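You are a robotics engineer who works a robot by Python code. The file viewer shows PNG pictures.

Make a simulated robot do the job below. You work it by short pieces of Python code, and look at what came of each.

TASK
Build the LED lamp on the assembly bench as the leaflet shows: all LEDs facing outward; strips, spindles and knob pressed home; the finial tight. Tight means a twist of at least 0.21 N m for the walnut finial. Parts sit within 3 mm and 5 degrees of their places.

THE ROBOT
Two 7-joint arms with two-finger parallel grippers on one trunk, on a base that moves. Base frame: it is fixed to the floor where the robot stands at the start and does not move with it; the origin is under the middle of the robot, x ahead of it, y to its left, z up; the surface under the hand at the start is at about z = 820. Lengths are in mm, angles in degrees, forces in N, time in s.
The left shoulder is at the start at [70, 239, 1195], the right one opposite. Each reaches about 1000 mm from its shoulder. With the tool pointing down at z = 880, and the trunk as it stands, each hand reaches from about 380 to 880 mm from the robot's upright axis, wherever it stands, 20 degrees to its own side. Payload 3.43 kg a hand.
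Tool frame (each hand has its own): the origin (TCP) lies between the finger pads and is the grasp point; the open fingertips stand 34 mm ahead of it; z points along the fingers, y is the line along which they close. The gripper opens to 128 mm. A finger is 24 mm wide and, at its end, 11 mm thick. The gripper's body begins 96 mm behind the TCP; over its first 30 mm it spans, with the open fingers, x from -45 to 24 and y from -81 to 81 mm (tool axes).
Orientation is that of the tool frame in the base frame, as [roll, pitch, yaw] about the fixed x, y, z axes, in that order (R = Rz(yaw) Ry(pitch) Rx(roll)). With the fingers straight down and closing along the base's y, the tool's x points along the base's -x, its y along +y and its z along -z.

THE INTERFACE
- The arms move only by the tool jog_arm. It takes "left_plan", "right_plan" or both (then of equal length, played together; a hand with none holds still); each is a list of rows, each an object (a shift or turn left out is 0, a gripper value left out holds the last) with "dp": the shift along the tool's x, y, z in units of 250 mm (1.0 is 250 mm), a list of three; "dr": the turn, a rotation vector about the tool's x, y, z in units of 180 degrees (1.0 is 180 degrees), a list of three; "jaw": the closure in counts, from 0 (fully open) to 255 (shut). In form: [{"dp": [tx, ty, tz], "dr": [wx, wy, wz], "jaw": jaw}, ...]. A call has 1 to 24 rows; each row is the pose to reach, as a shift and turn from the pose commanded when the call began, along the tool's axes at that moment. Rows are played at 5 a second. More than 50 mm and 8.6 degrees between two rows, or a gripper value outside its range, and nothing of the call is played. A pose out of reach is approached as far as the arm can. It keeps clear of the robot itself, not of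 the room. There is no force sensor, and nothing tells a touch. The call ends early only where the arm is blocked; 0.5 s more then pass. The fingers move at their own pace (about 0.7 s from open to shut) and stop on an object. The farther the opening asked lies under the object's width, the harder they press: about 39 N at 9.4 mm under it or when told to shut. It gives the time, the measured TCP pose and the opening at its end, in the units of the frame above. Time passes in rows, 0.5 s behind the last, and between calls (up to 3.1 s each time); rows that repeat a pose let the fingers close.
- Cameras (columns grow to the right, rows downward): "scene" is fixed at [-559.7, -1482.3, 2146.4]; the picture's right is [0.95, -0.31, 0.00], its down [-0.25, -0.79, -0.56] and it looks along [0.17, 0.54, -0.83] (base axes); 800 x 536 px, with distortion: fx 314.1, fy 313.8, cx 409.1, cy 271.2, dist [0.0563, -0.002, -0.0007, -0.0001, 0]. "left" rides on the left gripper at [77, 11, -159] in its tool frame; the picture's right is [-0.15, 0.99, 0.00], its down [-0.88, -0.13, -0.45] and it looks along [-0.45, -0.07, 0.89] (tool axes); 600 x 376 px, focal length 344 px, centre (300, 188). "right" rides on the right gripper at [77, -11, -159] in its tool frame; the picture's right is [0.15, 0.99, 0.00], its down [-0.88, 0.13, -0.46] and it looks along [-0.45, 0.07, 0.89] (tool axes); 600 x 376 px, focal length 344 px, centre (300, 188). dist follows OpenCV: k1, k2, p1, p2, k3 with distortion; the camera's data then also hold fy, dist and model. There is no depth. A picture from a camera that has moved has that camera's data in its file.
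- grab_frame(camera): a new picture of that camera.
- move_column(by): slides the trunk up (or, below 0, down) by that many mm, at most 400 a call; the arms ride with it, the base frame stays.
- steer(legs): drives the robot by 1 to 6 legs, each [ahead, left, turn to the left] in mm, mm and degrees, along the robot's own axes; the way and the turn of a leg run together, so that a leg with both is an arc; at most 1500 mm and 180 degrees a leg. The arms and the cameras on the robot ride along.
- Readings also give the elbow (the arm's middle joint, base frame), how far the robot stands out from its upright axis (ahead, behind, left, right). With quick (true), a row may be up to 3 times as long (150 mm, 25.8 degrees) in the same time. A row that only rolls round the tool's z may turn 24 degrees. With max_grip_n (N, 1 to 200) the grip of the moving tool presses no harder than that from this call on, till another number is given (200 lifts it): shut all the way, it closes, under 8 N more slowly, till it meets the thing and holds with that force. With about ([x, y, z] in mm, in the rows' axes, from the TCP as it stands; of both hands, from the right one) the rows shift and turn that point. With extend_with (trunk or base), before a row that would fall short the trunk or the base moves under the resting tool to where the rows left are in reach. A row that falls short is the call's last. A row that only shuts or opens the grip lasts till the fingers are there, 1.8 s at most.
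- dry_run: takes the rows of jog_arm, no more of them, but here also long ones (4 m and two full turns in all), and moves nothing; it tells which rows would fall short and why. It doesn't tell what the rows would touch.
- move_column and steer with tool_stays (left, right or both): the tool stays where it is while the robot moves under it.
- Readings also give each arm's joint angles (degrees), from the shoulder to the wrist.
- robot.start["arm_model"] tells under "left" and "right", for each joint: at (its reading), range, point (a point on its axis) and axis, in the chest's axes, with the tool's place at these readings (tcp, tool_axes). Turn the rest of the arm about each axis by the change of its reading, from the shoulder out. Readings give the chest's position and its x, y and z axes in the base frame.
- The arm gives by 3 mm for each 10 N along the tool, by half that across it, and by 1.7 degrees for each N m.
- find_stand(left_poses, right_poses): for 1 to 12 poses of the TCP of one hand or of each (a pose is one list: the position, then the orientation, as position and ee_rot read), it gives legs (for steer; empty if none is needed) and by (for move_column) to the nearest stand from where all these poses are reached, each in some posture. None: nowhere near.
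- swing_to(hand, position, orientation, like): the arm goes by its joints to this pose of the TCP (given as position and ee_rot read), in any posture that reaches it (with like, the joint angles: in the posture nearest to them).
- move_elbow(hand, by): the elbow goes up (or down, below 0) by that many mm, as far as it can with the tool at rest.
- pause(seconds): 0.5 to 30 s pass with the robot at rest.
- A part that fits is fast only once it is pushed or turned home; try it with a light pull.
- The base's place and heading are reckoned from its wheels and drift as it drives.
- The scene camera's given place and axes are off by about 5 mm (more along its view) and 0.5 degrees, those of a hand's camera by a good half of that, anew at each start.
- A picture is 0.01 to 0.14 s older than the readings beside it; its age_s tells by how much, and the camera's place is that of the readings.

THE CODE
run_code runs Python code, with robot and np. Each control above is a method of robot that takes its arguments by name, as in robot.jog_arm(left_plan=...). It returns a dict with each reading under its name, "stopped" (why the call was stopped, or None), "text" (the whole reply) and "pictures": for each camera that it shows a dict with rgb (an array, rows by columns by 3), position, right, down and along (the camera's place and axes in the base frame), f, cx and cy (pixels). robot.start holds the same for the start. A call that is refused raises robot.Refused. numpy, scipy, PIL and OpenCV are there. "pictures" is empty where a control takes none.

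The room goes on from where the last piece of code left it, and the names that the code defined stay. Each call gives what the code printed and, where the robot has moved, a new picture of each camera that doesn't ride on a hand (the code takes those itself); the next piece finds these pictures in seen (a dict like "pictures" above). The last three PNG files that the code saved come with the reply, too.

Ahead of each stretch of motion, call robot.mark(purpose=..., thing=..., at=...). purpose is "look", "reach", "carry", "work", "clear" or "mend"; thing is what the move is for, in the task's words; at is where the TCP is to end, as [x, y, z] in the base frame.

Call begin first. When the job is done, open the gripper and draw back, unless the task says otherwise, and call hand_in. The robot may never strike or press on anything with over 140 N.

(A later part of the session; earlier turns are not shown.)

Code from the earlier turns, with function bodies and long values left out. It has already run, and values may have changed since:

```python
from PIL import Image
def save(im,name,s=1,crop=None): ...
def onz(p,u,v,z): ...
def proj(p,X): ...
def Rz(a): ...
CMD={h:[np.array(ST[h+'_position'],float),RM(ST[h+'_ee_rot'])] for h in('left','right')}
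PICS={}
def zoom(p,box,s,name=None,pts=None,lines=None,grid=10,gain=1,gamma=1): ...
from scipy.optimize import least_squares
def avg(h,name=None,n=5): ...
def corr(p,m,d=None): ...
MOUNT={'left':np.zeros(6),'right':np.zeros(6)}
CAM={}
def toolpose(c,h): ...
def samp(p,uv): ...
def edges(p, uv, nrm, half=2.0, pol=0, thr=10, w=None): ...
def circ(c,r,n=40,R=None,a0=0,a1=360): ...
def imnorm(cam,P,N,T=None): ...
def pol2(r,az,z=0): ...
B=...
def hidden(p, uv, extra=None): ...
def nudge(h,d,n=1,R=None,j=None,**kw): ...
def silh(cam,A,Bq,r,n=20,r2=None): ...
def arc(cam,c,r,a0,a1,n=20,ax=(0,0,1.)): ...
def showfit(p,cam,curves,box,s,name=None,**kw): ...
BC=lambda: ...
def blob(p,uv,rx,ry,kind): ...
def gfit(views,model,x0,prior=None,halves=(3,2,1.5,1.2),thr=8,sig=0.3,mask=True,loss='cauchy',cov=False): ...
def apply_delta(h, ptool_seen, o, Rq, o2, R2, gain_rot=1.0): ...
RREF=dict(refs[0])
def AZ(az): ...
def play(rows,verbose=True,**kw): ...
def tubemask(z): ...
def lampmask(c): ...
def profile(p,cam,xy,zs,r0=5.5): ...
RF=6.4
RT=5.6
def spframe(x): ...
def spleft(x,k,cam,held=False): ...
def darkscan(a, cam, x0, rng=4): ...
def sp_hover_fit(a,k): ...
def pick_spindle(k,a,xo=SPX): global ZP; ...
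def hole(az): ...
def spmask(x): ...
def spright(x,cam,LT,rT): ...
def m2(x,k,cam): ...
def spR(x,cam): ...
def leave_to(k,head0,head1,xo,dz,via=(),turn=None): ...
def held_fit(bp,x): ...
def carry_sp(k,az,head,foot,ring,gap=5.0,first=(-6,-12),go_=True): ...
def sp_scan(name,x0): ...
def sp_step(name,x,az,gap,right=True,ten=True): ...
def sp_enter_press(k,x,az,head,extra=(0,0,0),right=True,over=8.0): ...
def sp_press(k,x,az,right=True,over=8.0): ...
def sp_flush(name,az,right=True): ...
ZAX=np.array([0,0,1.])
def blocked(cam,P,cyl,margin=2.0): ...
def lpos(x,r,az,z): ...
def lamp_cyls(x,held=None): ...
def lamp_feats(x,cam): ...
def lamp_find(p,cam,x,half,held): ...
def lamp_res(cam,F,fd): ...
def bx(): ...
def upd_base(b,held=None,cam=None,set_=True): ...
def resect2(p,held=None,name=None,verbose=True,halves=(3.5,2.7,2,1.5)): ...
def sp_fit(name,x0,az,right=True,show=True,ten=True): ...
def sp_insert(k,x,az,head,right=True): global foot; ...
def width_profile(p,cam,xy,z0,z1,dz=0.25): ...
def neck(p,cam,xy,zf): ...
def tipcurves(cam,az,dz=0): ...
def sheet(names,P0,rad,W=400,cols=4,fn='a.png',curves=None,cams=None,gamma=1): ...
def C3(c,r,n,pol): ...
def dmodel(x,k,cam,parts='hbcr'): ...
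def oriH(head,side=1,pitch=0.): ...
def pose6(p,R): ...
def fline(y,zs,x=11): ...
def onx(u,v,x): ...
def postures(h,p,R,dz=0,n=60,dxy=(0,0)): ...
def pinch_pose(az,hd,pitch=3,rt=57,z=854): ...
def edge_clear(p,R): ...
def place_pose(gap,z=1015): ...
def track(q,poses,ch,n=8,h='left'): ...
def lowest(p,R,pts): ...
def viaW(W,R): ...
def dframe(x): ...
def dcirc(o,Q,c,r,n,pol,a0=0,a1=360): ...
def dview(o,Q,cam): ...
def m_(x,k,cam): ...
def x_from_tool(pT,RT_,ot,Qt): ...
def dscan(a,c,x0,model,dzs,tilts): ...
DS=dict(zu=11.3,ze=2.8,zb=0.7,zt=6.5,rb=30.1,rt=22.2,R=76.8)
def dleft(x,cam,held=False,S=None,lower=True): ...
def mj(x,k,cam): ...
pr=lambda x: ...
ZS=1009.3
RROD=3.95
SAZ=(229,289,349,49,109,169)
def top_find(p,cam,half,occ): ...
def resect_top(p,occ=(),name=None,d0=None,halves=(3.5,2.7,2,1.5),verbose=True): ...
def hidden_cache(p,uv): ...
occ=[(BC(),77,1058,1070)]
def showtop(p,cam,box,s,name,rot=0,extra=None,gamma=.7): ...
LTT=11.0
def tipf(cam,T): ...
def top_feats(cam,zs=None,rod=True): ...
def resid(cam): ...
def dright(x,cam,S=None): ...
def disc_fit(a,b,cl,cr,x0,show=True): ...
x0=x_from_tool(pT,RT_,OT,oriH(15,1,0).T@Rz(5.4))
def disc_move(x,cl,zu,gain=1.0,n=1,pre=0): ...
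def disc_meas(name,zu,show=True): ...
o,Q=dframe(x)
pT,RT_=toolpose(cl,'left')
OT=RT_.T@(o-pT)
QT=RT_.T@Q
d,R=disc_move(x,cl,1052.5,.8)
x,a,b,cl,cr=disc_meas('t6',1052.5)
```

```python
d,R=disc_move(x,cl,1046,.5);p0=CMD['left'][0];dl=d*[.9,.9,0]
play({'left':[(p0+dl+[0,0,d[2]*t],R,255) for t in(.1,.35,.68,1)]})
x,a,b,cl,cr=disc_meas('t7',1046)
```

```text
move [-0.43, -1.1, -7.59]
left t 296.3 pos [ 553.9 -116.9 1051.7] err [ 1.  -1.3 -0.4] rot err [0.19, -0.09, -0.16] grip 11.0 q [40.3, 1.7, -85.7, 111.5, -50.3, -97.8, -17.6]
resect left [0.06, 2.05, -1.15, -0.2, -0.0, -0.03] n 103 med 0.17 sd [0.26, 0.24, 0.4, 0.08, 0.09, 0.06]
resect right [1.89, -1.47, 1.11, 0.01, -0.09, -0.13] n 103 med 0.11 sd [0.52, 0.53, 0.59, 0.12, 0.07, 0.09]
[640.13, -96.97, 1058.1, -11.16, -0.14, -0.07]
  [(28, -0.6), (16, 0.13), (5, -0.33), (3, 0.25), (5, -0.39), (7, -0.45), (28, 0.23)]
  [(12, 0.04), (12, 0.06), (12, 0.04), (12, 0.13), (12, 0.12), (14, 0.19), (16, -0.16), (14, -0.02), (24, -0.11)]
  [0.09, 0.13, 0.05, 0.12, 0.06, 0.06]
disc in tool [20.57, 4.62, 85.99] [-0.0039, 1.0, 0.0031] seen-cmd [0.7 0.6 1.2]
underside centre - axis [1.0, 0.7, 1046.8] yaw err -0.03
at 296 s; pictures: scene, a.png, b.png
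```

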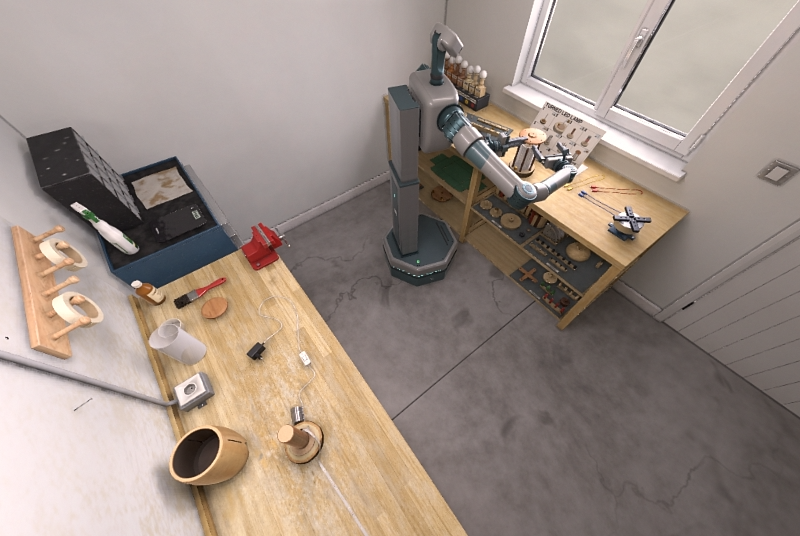

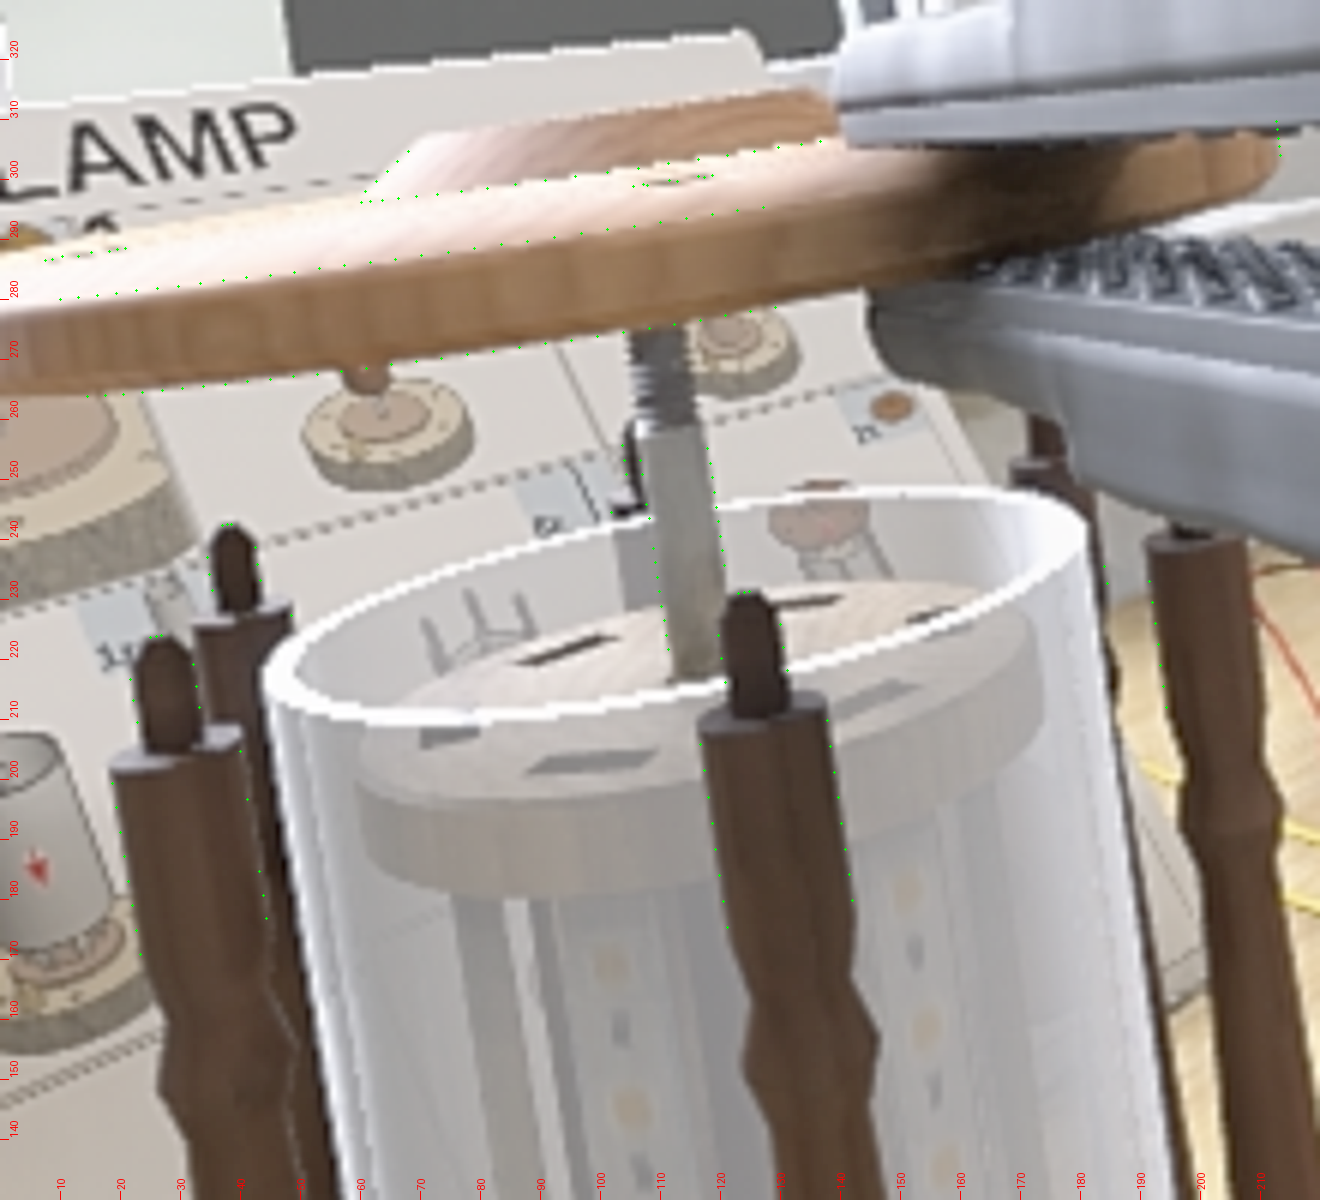

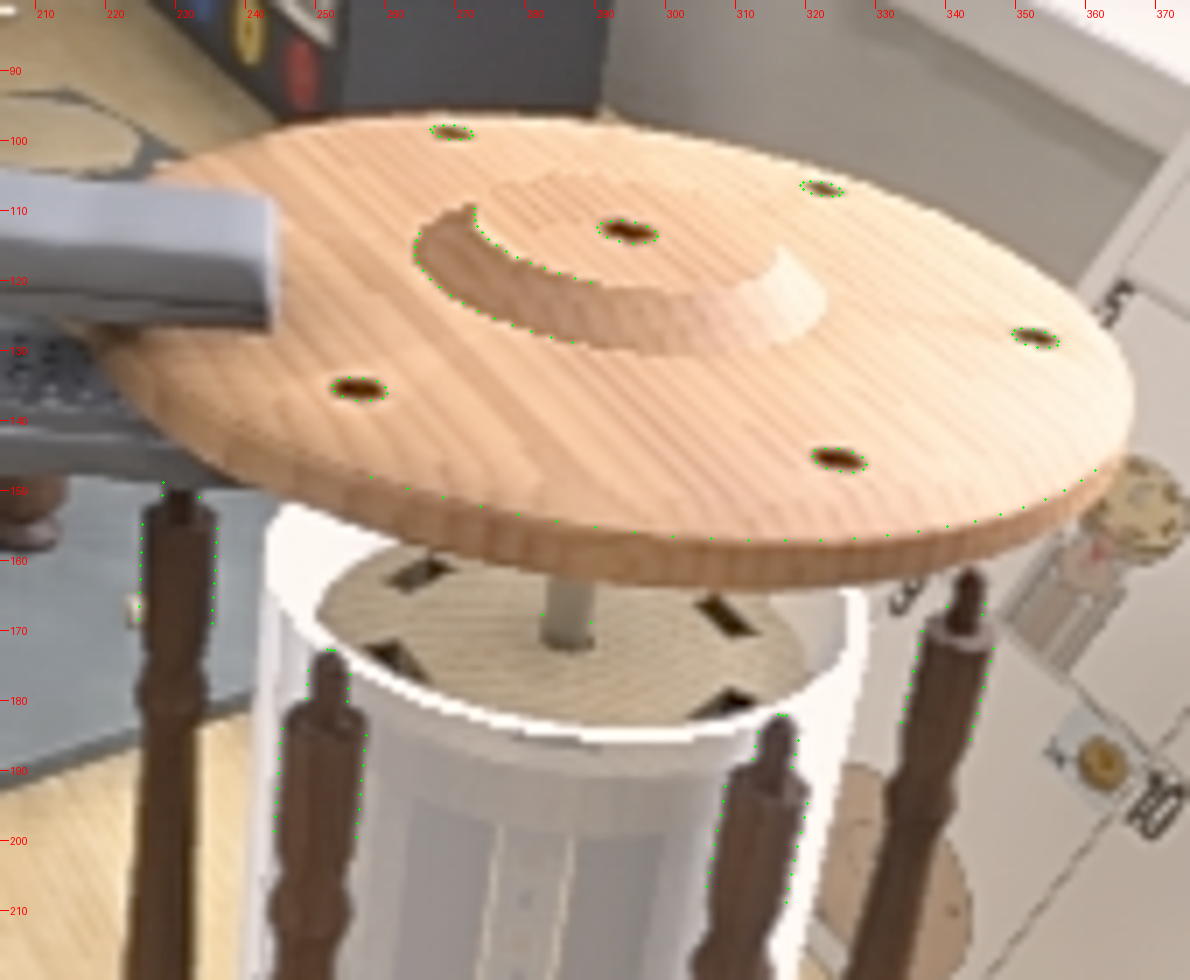

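```python
b4=PICS['Rt4'];c4=resect_top(b4,(),'Rt4')
Cx=BC()*[1,1,0];cv=[C3(Cx+[0,0,z],RROD,16,0) for z in(1026,1046,1050)]
uv=proj(c4,(Cx+[0,0,1035])[None])[0]
I1=showfit(b4,c4,cv,(uv[0]-14,uv[1]-22,uv[0]+14,uv[1]+22),18,gamma=1)
b0=PICS['Rq6h'];uv=proj(RREF,(Cx+[0,0,1035])[None])[0];I2=showfit(b0,RREF,cv,(uv[0]-14,uv[1]-22,uv[0]+14,uv[1]+22),18,gamma=1)
I=Image.new('RGB',(1020,800));I.paste(I1,(0,0));I.paste(I2,(510,0));I.save('c.png')
print(resid(cl))
for n in('Lt5','Lt6','Lt7'):
    c_=CAM[n];xx,info=gfit([(PICS[n],c_)],lambda y,k,cam:[(*s_,1) for s_ in silh(cam,np.r_[y[:2],1028],np.r_[y[:2],1037],y[2],10)],[B['x'],B['y'],3.7],prior=lambda y:[(y[0]-B['x'])*5],halves=(2,1.5),thr=8,mask=False);print(n,(xx-[B['x'],B['y'],0]).round(2),info)
```

```text
resect right [1.32, -1.67, 0.3, 0.08, -0.08, -0.15] n 156 med 0.12 sd [0.45, 0.55, 0.77, 0.13, 0.07, 0.07]
[(229, 7, -0.24), (229, 4, -0.1), (229, 4, -0.09), (289, 2, 0.01), (289, 4, 0.07), (349, 1, 0.07), (349, 3, 0.05), (49, 1, -0.23), (49, 3, 0.18), (49, 3, -0.14), (49, 3, 0.01), (109, 8, -0.1), (109, 5, 0.57), (109, 3, 0.27), (109, 3, 0.11), (109, 3, 0.04), (169, 8, -0.12), (169, 8, -0.31), (169, 3, 0.35), (169, 3, 0.08), (169, 3, -0.12), ('rod', 12, 0.36), ('rod', 9, 0.11)]
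Lt5 [-0.  -0.   3.5] [[(7, -0.02), (10, -0.03)]]
Lt6 [-0.  -0.1  3.5] [[(9, -0.0), (10, 0.02)]]
Lt7 [ 0.  -0.   3.4] [[(9, -0.0), (10, 0.01)]]
at 296 s; pictures: c.png
```

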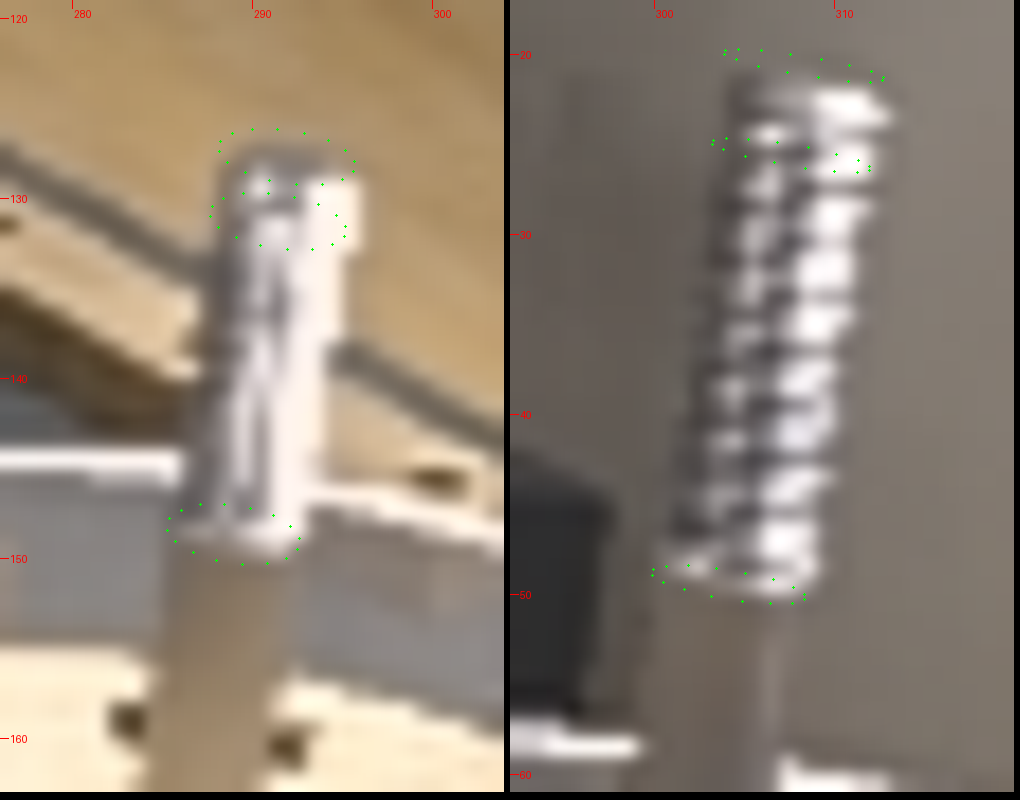

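```python
p0,R=CMD['left'];dl=np.array([-.8,-.5,0])
play({'left':[(p0+dl+[0,0,z],R,255) for z in(-1,-3.5,-6)]})
x,a,b,cl,cr=disc_meas('t8',1040.8)
zu=x[2]-DS['zu']
if zu<1042.3:
    d,R=disc_move(x,cl,1022.5,.5);p0=CMD['left'][0];dl=d*[.7,.7,0]
    play({'left':[(p0+dl*min(1,2*t)+[0,0,d[2]*t],R,255) for t in(.15,.4,.65,.87,1)]})
    x,a,b,cl,cr=disc_meas('t9',1022.5)
```

```text
left t 297.2 pos [ 551.8 -116.6 1047.5] err [-0.3 -0.5  1.4] rot err [0.19, -0.09, -0.16] grip 11.0 q [40.4, 1.9, -86.6, 111.2, -50.3, -98.1, -16.7]
resect left [0.42, 0.15, -1.87, -0.07, -0.01, -0.02] n 97 med 0.19 sd [0.28, 0.26, 0.44, 0.08, 0.1, 0.06]
resect right [2.2, -1.6, 1.11, 0.0, -0.12, -0.05] n 90 med 0.11 sd [0.53, 0.56, 0.59, 0.11, 0.08, 0.1]
[638.25, -97.24, 1052.92, -11.11, -0.06, -0.13]
  [(28, -0.62), (16, 0.1), (4, -0.59), (4, 0.55), (6, -0.36), (7, -0.44), (28, 0.21)]
  [(12, 0.12), (12, 0.01), (11, 0.04), (12, 0.09), (12, 0.12), (14, 0.22), (16, -0.02), (14, -0.16), (24, -0.09)]
  [0.08, 0.16, 0.06, 0.12, 0.06, 0.06]
disc in tool [20.43, 4.64, 85.78] [-0.0043, 1.0, 0.0028] seen-cmd [-0.2  1.1  1.9]
underside centre - axis [-0.87, 0.45, 1041.62] yaw err 0.03
move [0.89, -0.44, -19.03]
left t 298.5 pos [ 550.9 -117.  1026. ] err [-1.8 -0.6 -1. ] rot err [0.16, -0.05, -0.15] grip 11.0 q [39.1, 2.2, -87.3, 108.9, -51.5, -96.7, -14.4]
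resect left [2.1, 1.94, 0.0, 0.01, 0.11, -0.09] n 66 med 0.19 sd [0.49, 0.55, 2.0, 0.06, 0.24, 0.14]
resect right [1.64, -1.03, 0.0, -0.02, -0.03, -0.23] n 46 med 0.1 sd [1.33, 0.75, 2.0, 0.12, 0.12, 0.33]
[638.18, -103.0, 1033.17, -11.41, -0.76, 0.14]
  [(30, -0.11), (19, 0.0), (3, 0.47), (1, 1.02), (2, 0.98), (5, -0.54), (20, 0.37)]
  [(12, 0.08), (12, 0.11), (12, 0.1), (12, 0.1), (12, 0.21), (7, -0.05), (16, 0.03), (14, -0.03), (23, 0.13)]
  [0.09, 0.16, 0.07, 0.18, 0.06, 0.06]
disc in tool [15.41, 4.77, 85.01] [0.0093, 1.0, 0.0031] seen-cmd [0.1 0.6 1.3]
underside centre - axis [-1.0, -5.45, 1021.87] yaw err -0.28
at 298 s; pictures: scene, a.png, b.png
```

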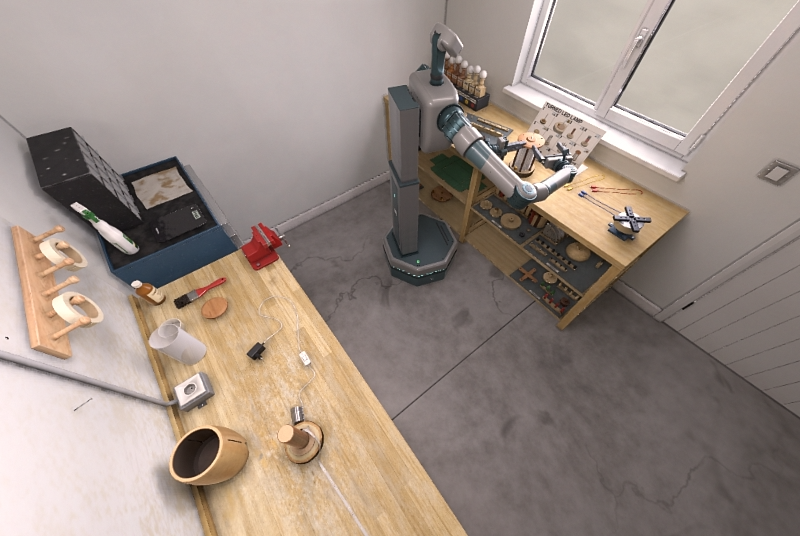

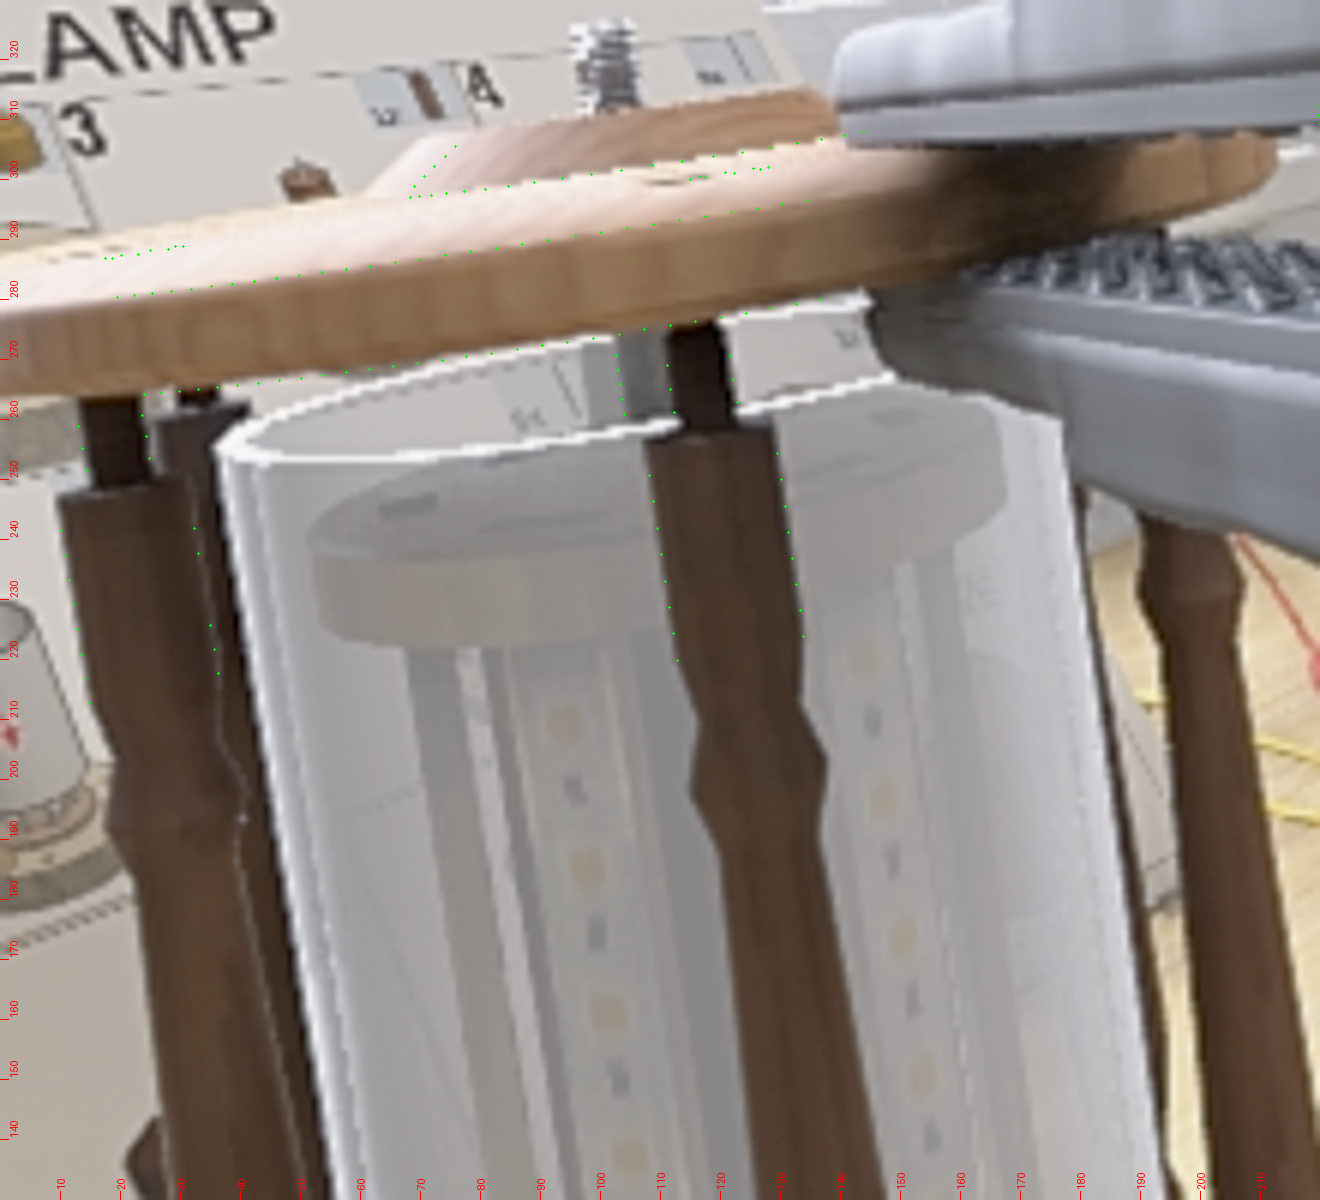

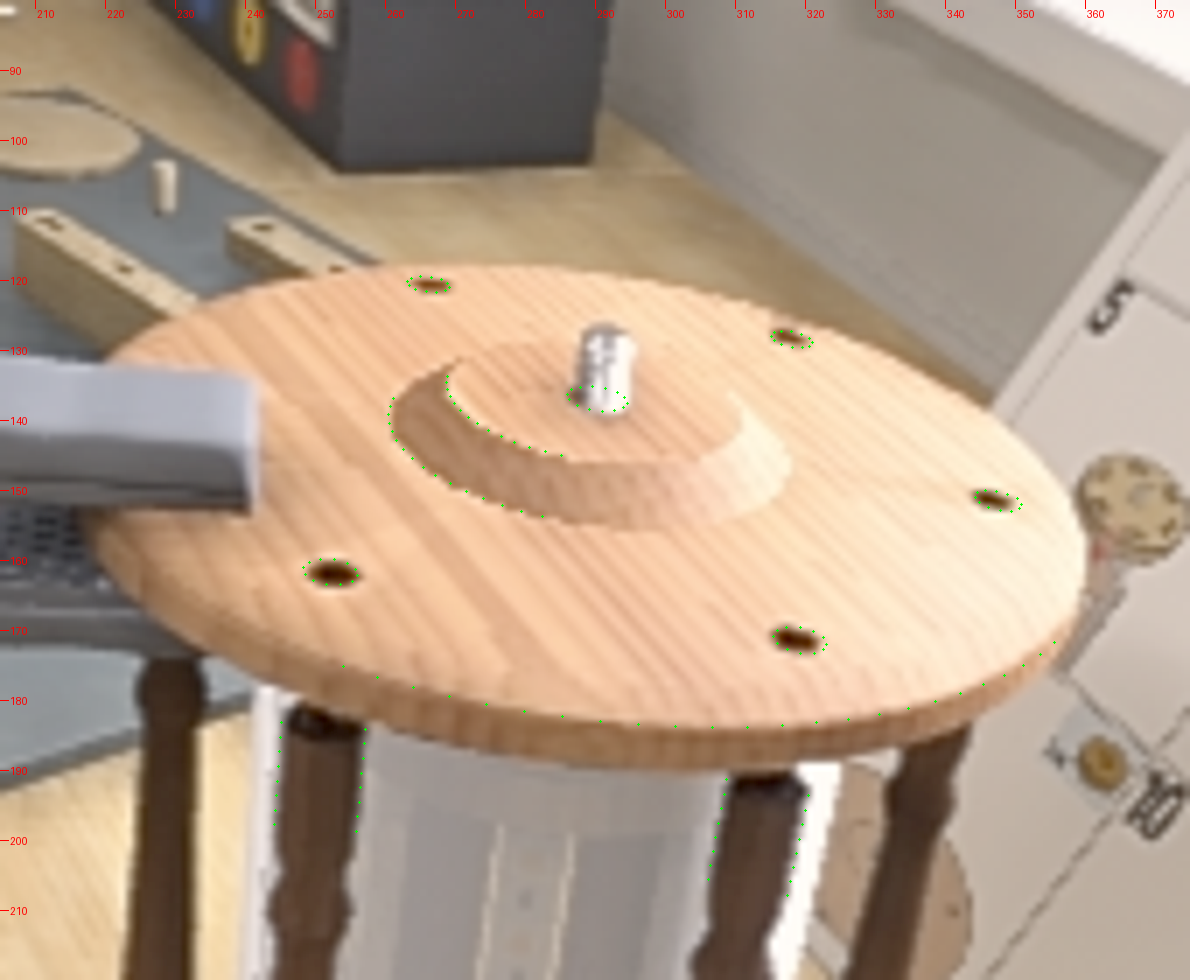

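```python
RREF2=CAM['Rt7']
def disc_r(name,zu):
    a=avg('left','L'+name,4);b=avg('right','R'+name,6)
    x0=np.r_[B['x'],B['y'],zu+DS['zu'],-11.1,0,0]
    def mm(x,k,cam):
        m=dright(x,cam);return m[:5]+m[6:]
    x0=dscan(b,RREF2,x0,lambda x:mm(x,0,RREF2),np.arange(-3,7,.75),[0])
    x,info=gfit([(b,RREF2)],mm,x0,prior=lambda x:[(x[1]-B['y'])/.3],halves=(2.5,2,1.5,1.2),thr=6,cov=True,mask=False)
    print('underside',(x[2]-DS['zu']).round(2),'offset',(x[:2]-BC()[:2]).round(2).tolist(),'yaw err',round((x[3]-AZ(49)+30)%60-30,2),'tilt',x[4:].round(2).tolist(),info[-1])
    showfit(b,RREF2,mm(x,0,RREF2),(205,100,375,240),7,'b.png',gamma=.7);zoom(a,(200,0,350,220),6,gamma=.7).rotate(90,expand=True).save('a.png');return x
disc_r('t9',1022)
p0,R=CMD['left'];dl=np.array([.5,-.2,0])
play({'left':[(p0+dl+[0,0,z],R,255) for z in(-1.5,-4,-6)]})
x=disc_r('t10',1016)
```

```text
underside 1020.58 offset [-0.23, -0.1] yaw err -0.18 tilt [-0.18, -0.09] [0.11, 0.32, 0.17, 0.16, 0.09, 0.12]
left t 299.4 pos [ 553.1 -117.3 1022.5] err [-0.1 -0.7  1.5] rot err [0.16, -0.05, -0.15] grip 11.0 q [38.8, 2.3, -87.4, 108.2, -51.7, -96.2, -13.7]
underside 1015.62 offset [0.54, -0.21] yaw err 0.05 tilt [-0.16, -0.03] [0.15, 0.47, 0.25, 0.15, 0.09, 0.12]
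at 299 s; pictures: scene, b.png, a.png
```

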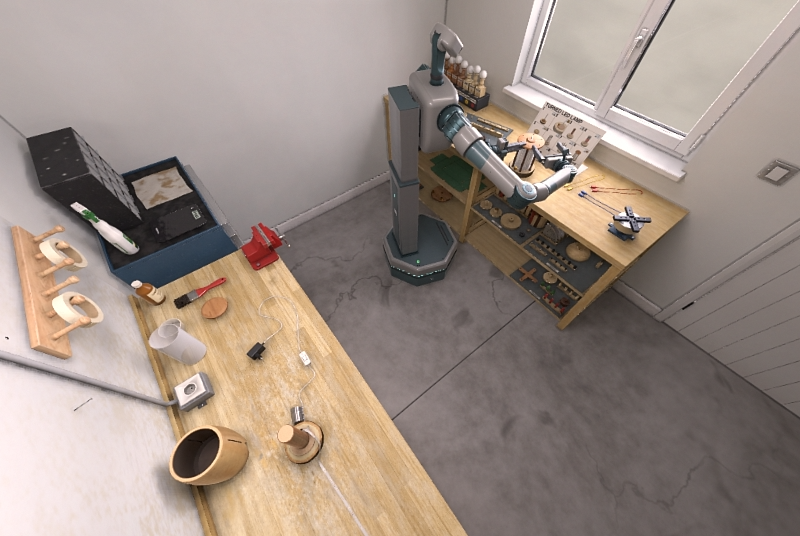

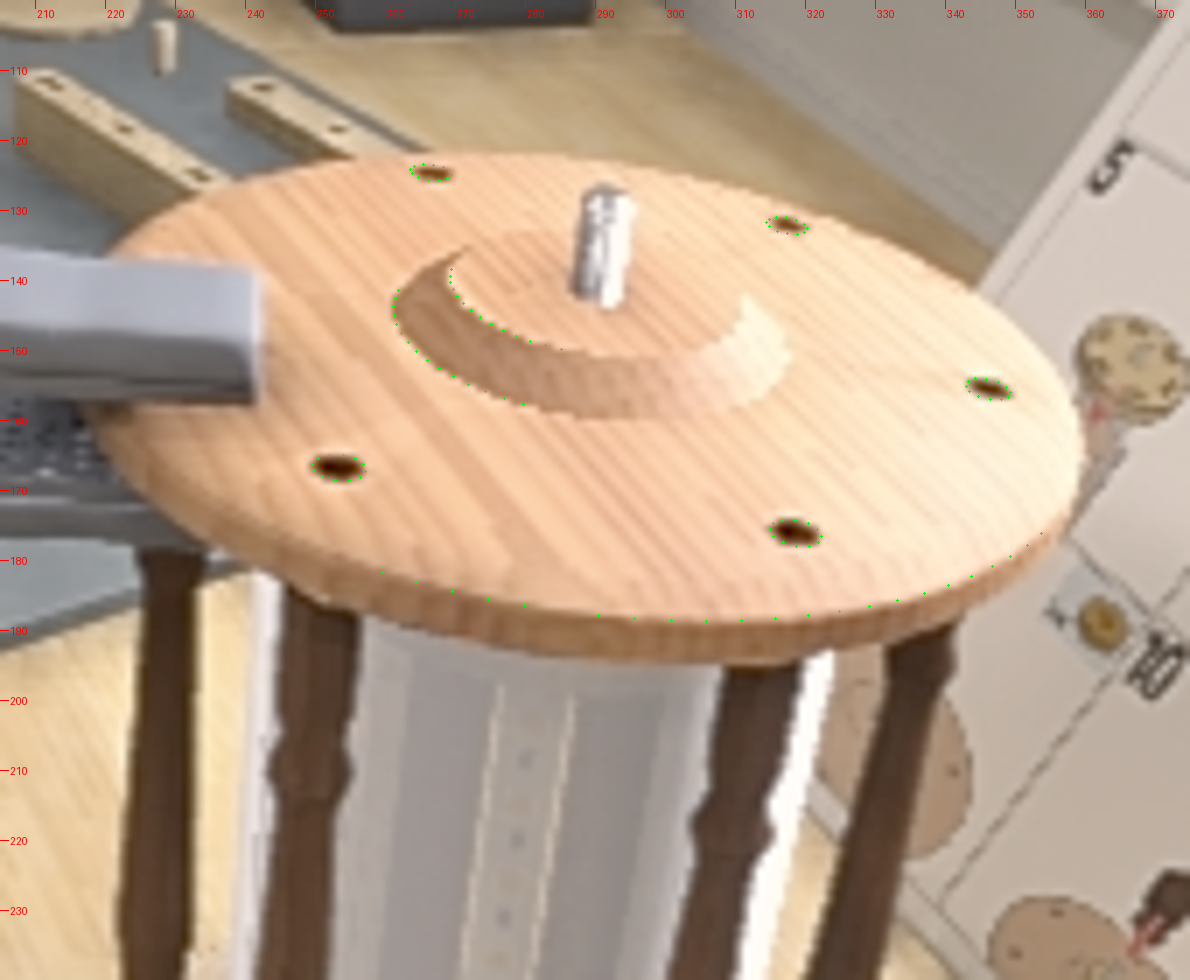

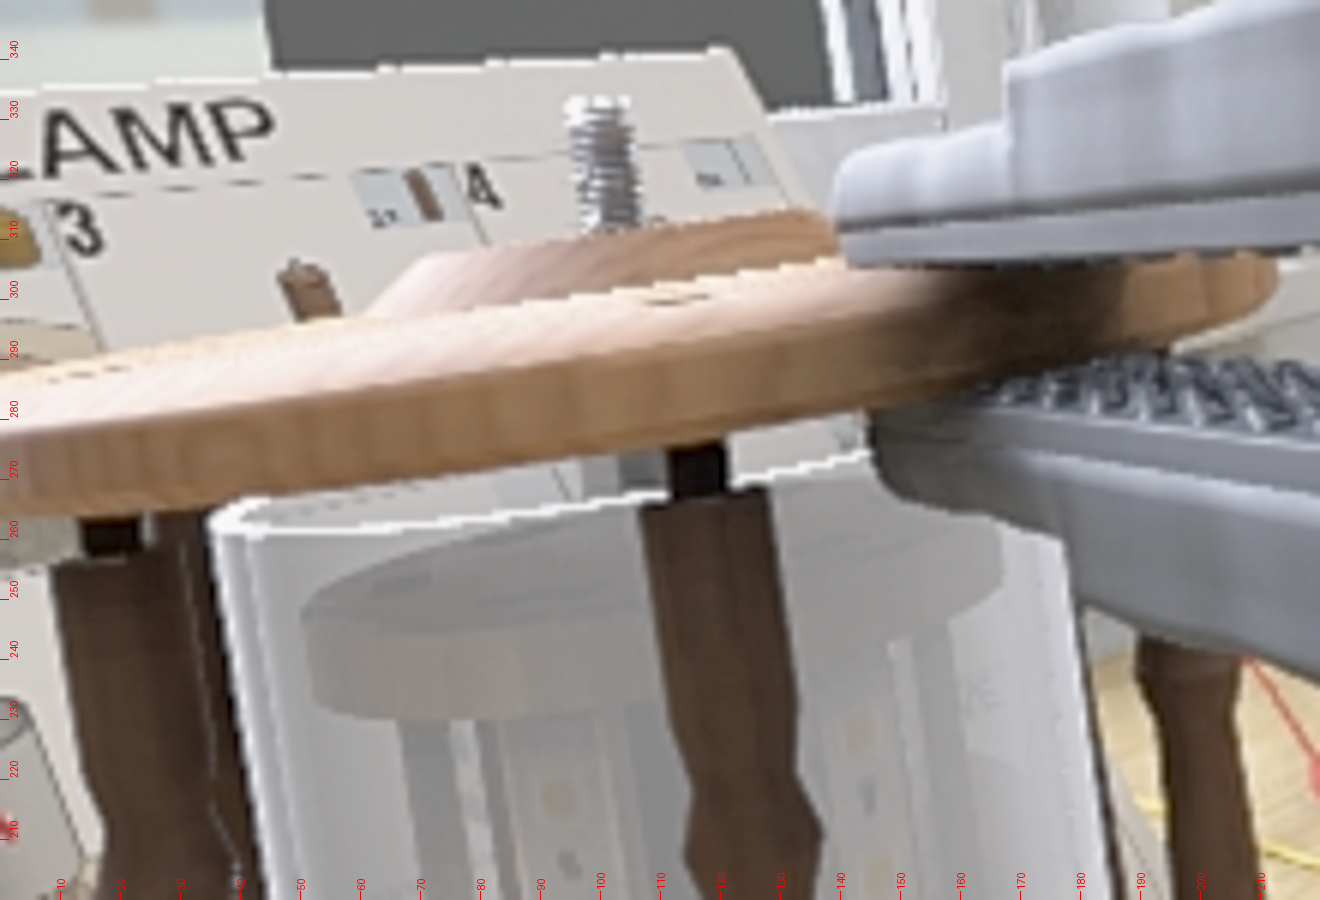

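```python
p0,R=CMD['left'];dl=np.array([-.3,0.1,0])
play({'left':[(p0+dl+[0,0,z],R,255) for z in(-2,-4.5,-6.5,-7.8)]})
x=disc_r('t11',1009.3)
```

```text
left t 300.3 pos [ 552.3 -117.3 1016.1] err [-0.6 -0.8  2.9] rot err [0.16, -0.15, -0.15] grip 11.0 q [38.4, 2.5, -87.6, 107.6, -52.2, -95.8, -13.1]
underside 1009.89 offset [-0.07, -0.14] yaw err -0.16 tilt [-0.12, -0.07] [0.13, 0.35, 0.2, 0.13, 0.08, 0.12]
at 300 s; pictures: scene, b.png, a.png
```

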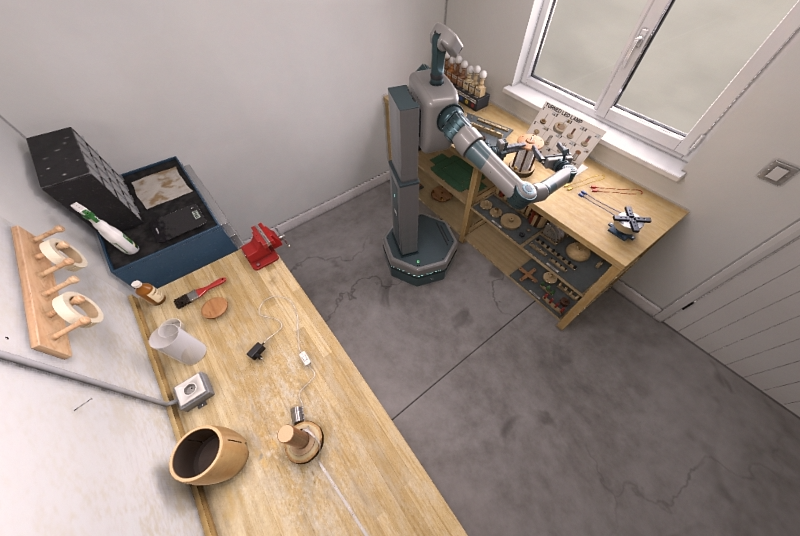

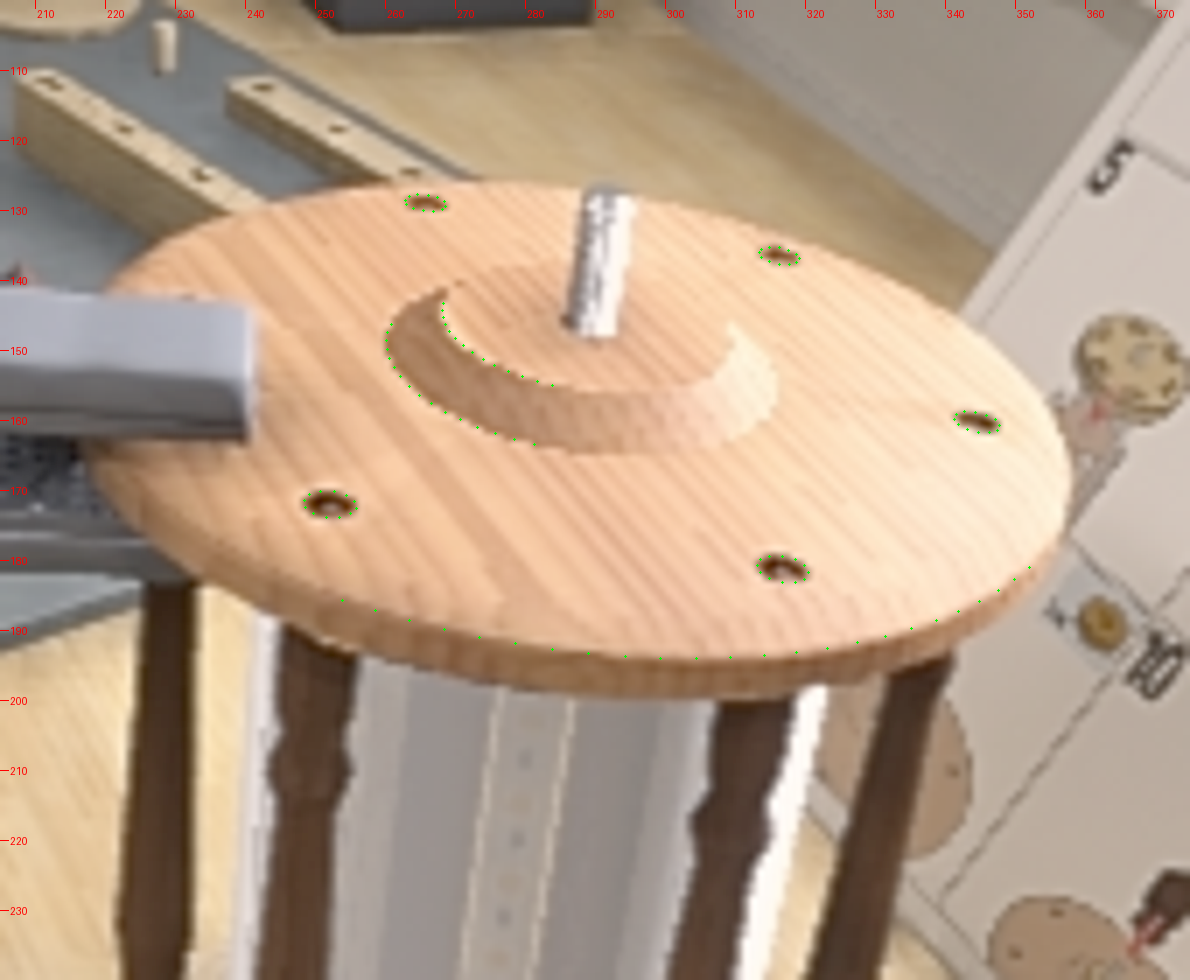

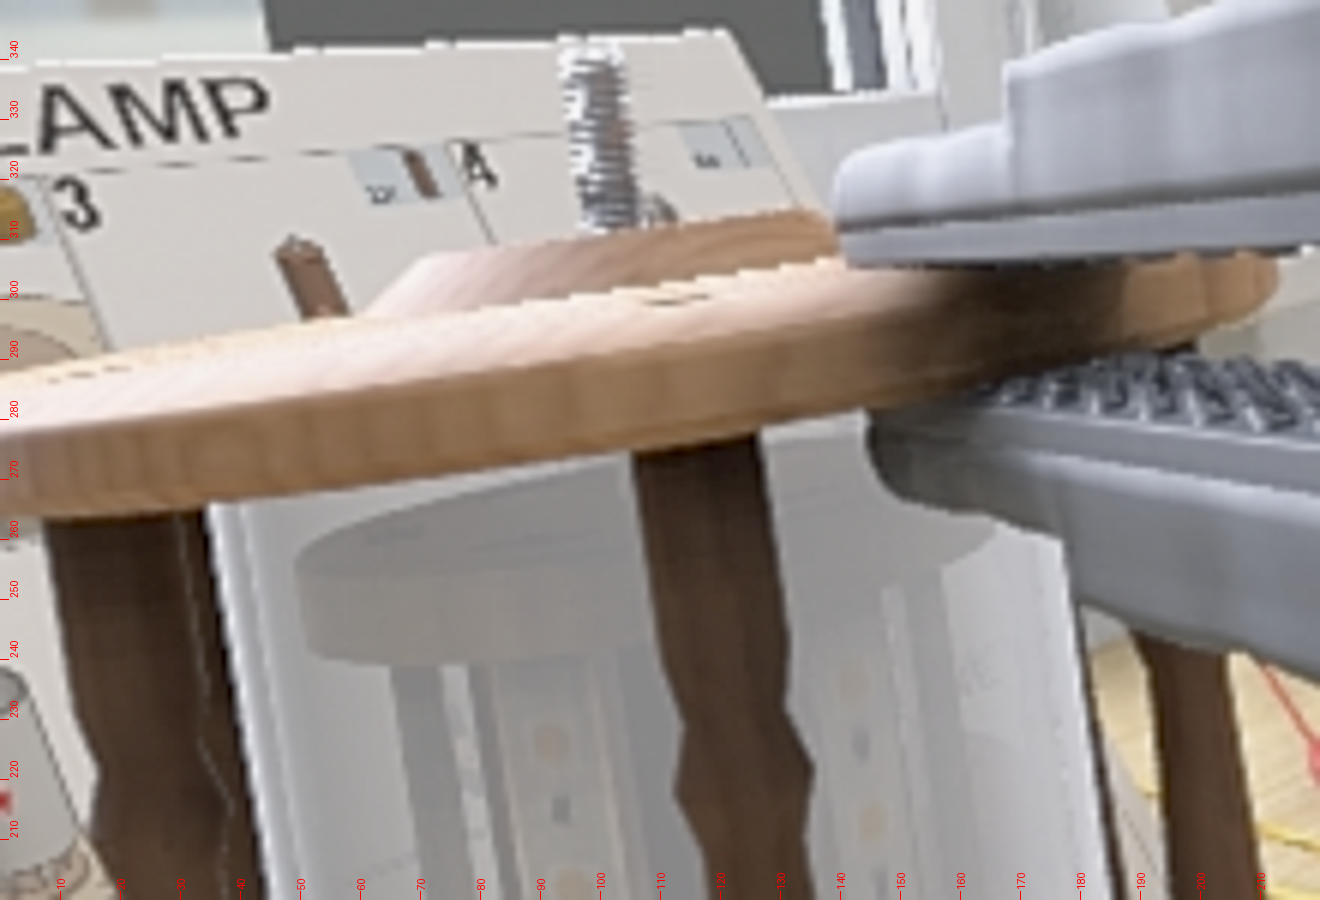

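```python
def visible(P0,rad,maxd=480):
    out=[]
    for n,p in PICS.items():
        if p.get('hand')!='left': continue
        c=corr(p,MOUNT['left']);v=P0-c['position']
        if v@c['along']<50 or np.linalg.norm(v)>maxd: continue
        uv=proj(c,circ(P0,rad,12)[0]);ins=(uv[:,0]>0)&(uv[:,0]<600)&(uv[:,1]>0)&(uv[:,1]<376)&~hidden(p,uv)
        if ins.all(): out.append((n,int(np.linalg.norm(v)),int(np.degrees(np.arctan2(np.hypot(*v[:2]),-v[2]))),int(np.degrees(np.arctan2(-v[1],-v[0])))))
    return out
W0=np.array([656.3,353.6,834]);F0=np.array([533,244,850.])
vw=visible(W0,16);vf=visible(F0,20);print(vw);print(vf)
sheet([v[0] for v in sorted(vw,key=lambda v:-v[2])[:8]],W0,24,W=380,fn='a.png')
sheet([v[0] for v in sorted(vf,key=lambda v:-v[2])[:12]],F0,34,W=380,fn='b.png',gamma=.7)
```

```text
[('Lk2', 384, 18, -112), ('Lk3', 279, 26, -116), ('Lk5', 227, 33, -115), ('Ls1a', 373, 26, -114), ('Ls1b', 336, 29, -115), ('Ls1c', 337, 29, -115), ('Ls6a', 391, 31, 170), ('Ls6c', 355, 35, 170), ('Lq1a', 398, 16, -78), ('Lq1c', 358, 18, -78), ('Lq2b', 398, 16, -64), ('Lq2c', 358, 18, -65), ('Lq3b', 387, 9, 137), ('Lq3c', 346, 11, 136), ('Lq5b', 410, 21, 72), ('Lq5c', 372, 23, 73), ('Lq6b', 401, 17, 72), ('Lq6c', 359, 19, 71)]
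[('Lc1', 473, 45, 92), ('Lq4b', 451, 36, 64), ('Lq4c', 422, 39, 65), ('Lq6b', 458, 36, 54), ('Lq6c', 424, 40, 54)]
at 300 s; pictures: a.png, b.png
```

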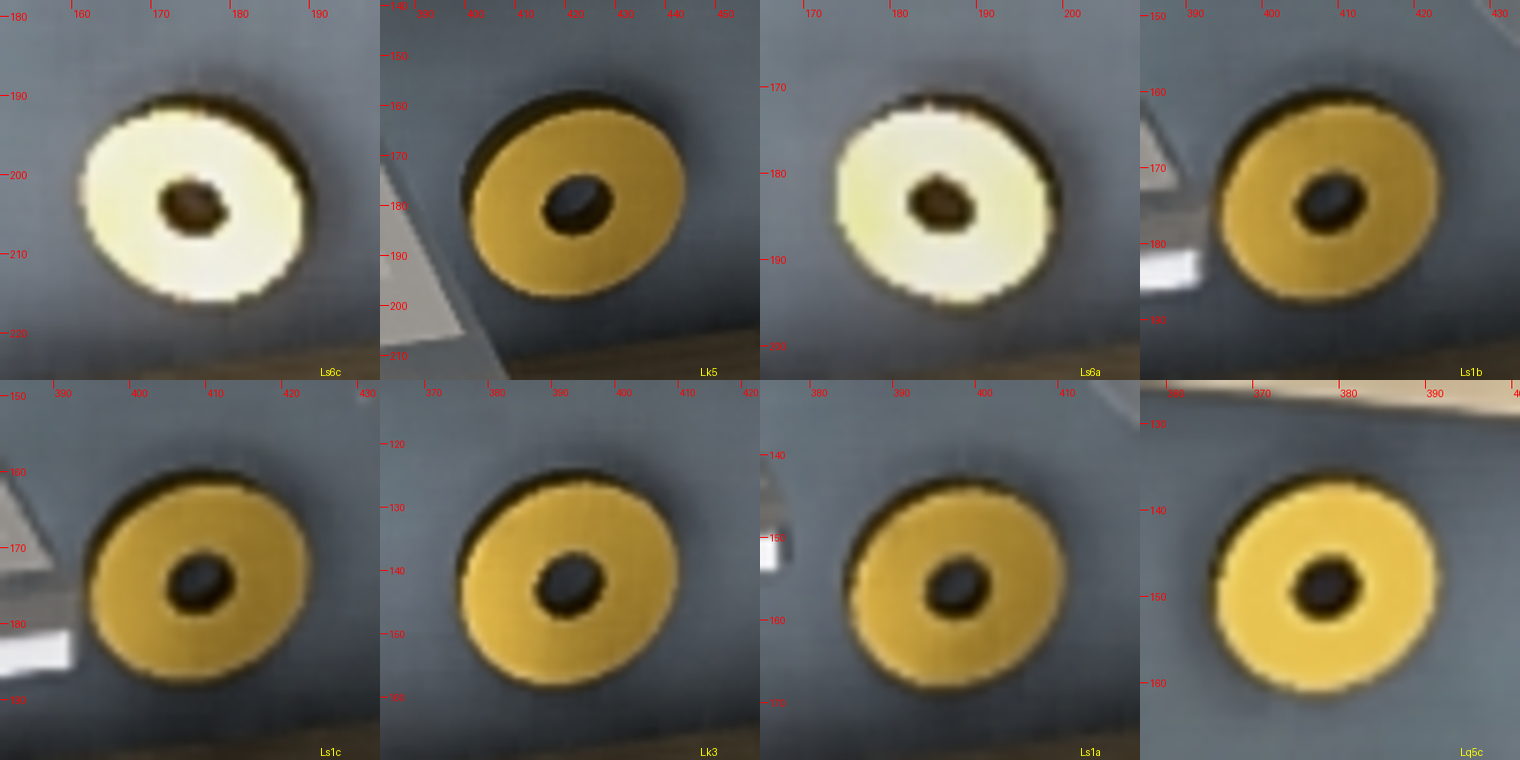

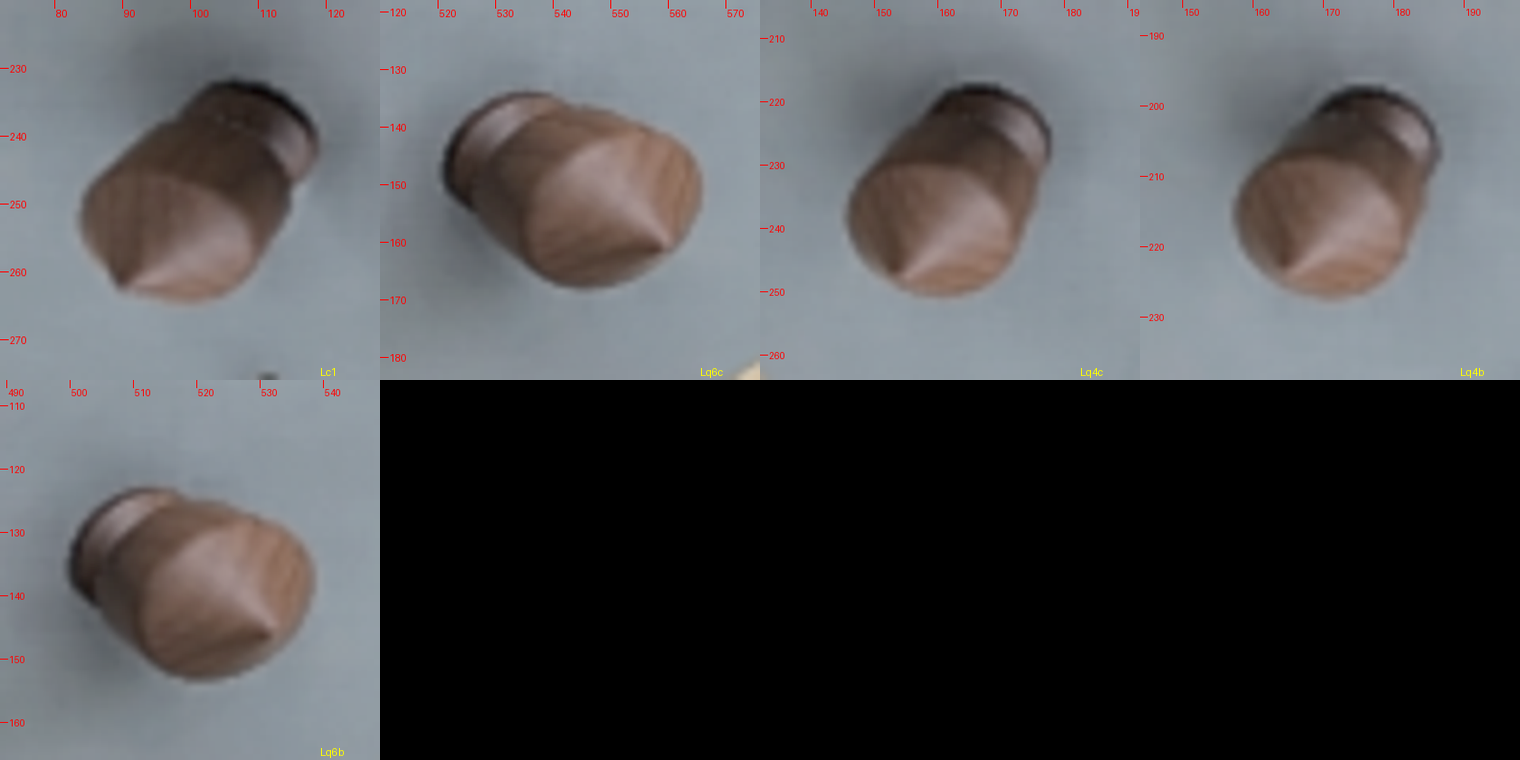

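```python
WN=['Lk5','Lk3','Ls1c','Ls6c','Lq1c','Lq2c','Lq3c','Lq5c','Lq6c'];WC=[corr(PICS[n],MOUNT['left']) for n in WN]
YW=(0.5,0.5,-1.0)
def wmodel(x,k,cam):
    c=np.array([x[0]+x[6+2*k],x[1]+x[7+2*k],x[2]])
    m=[C3(c,x[3],36,-1),C3(c,x[4],16,1)]
    if k<4: m+=[(*arc(cam,c-[0,0,x[5]],x[3],-40,40,12),1)]
    return m
x0=np.r_[656.3,353.6,834,13.5,4.4,5,np.zeros(2*len(WN))]
for k,(n,c_) in enumerate(zip(WN,WC)):
    uv=blob(PICS[n],proj(c_,x0[None,:3])[0],26,26,'y') if n!='Ls6c' else np.array([175.5,204.]);x0[6+2*k:8+2*k]=onz(c_,*uv,834)[:2]-x0[:2]
xw,info=gfit([(PICS[n],c_) for n,c_ in zip(WN,WC)],wmodel,x0,prior=lambda x:x[6:]/1.5,halves=(2.5,2,1.5,1.2),thr=8,cov=True,loss='soft_l1');print(xw.round(2).tolist(),info[-1][:6]);print(info[:4])
sheet(WN[:4],W0,24,W=380,fn='a.png',curves=lambda n,c:wmodel(xw,WN.index(n),c))
b0=PICS['Rq6h'];uv=proj(RREF,F0[None])[0];zoom(b0,(uv[0]-22,uv[1]-22,uv[0]+22,uv[1]+22),18,'b.png',gamma=.6,pts=proj(RREF,np.array([[533,244,z] for z in(828,838,848,858,868,878.)])))
save(PICS['leaf1'],'c.png',2)
```

```text
[656.24, 353.72, 837.36, 13.05, 4.18, 5.37, 0.51, -0.18, 0.68, -1.14, -0.3, -0.4, 0.19, 0.54, 0.67, 0.13, -0.5, 0.87, 0.03, 0.04, -1.72, 0.13, -0.04, -0.08] [0.57, 0.54, 0.87, 0.05, 0.03, 0.11]
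[[(36, 0.02), (16, -0.12), (12, -0.09)], [(36, 0.03), (16, 0.01), (12, 0.11)], [(36, -0.03), (16, 0.02), (12, 0.0)], [(36, -0.25), (16, 0.19), (12, -0.0)]]
at 300 s; pictures: a.png, b.png, c.png
```

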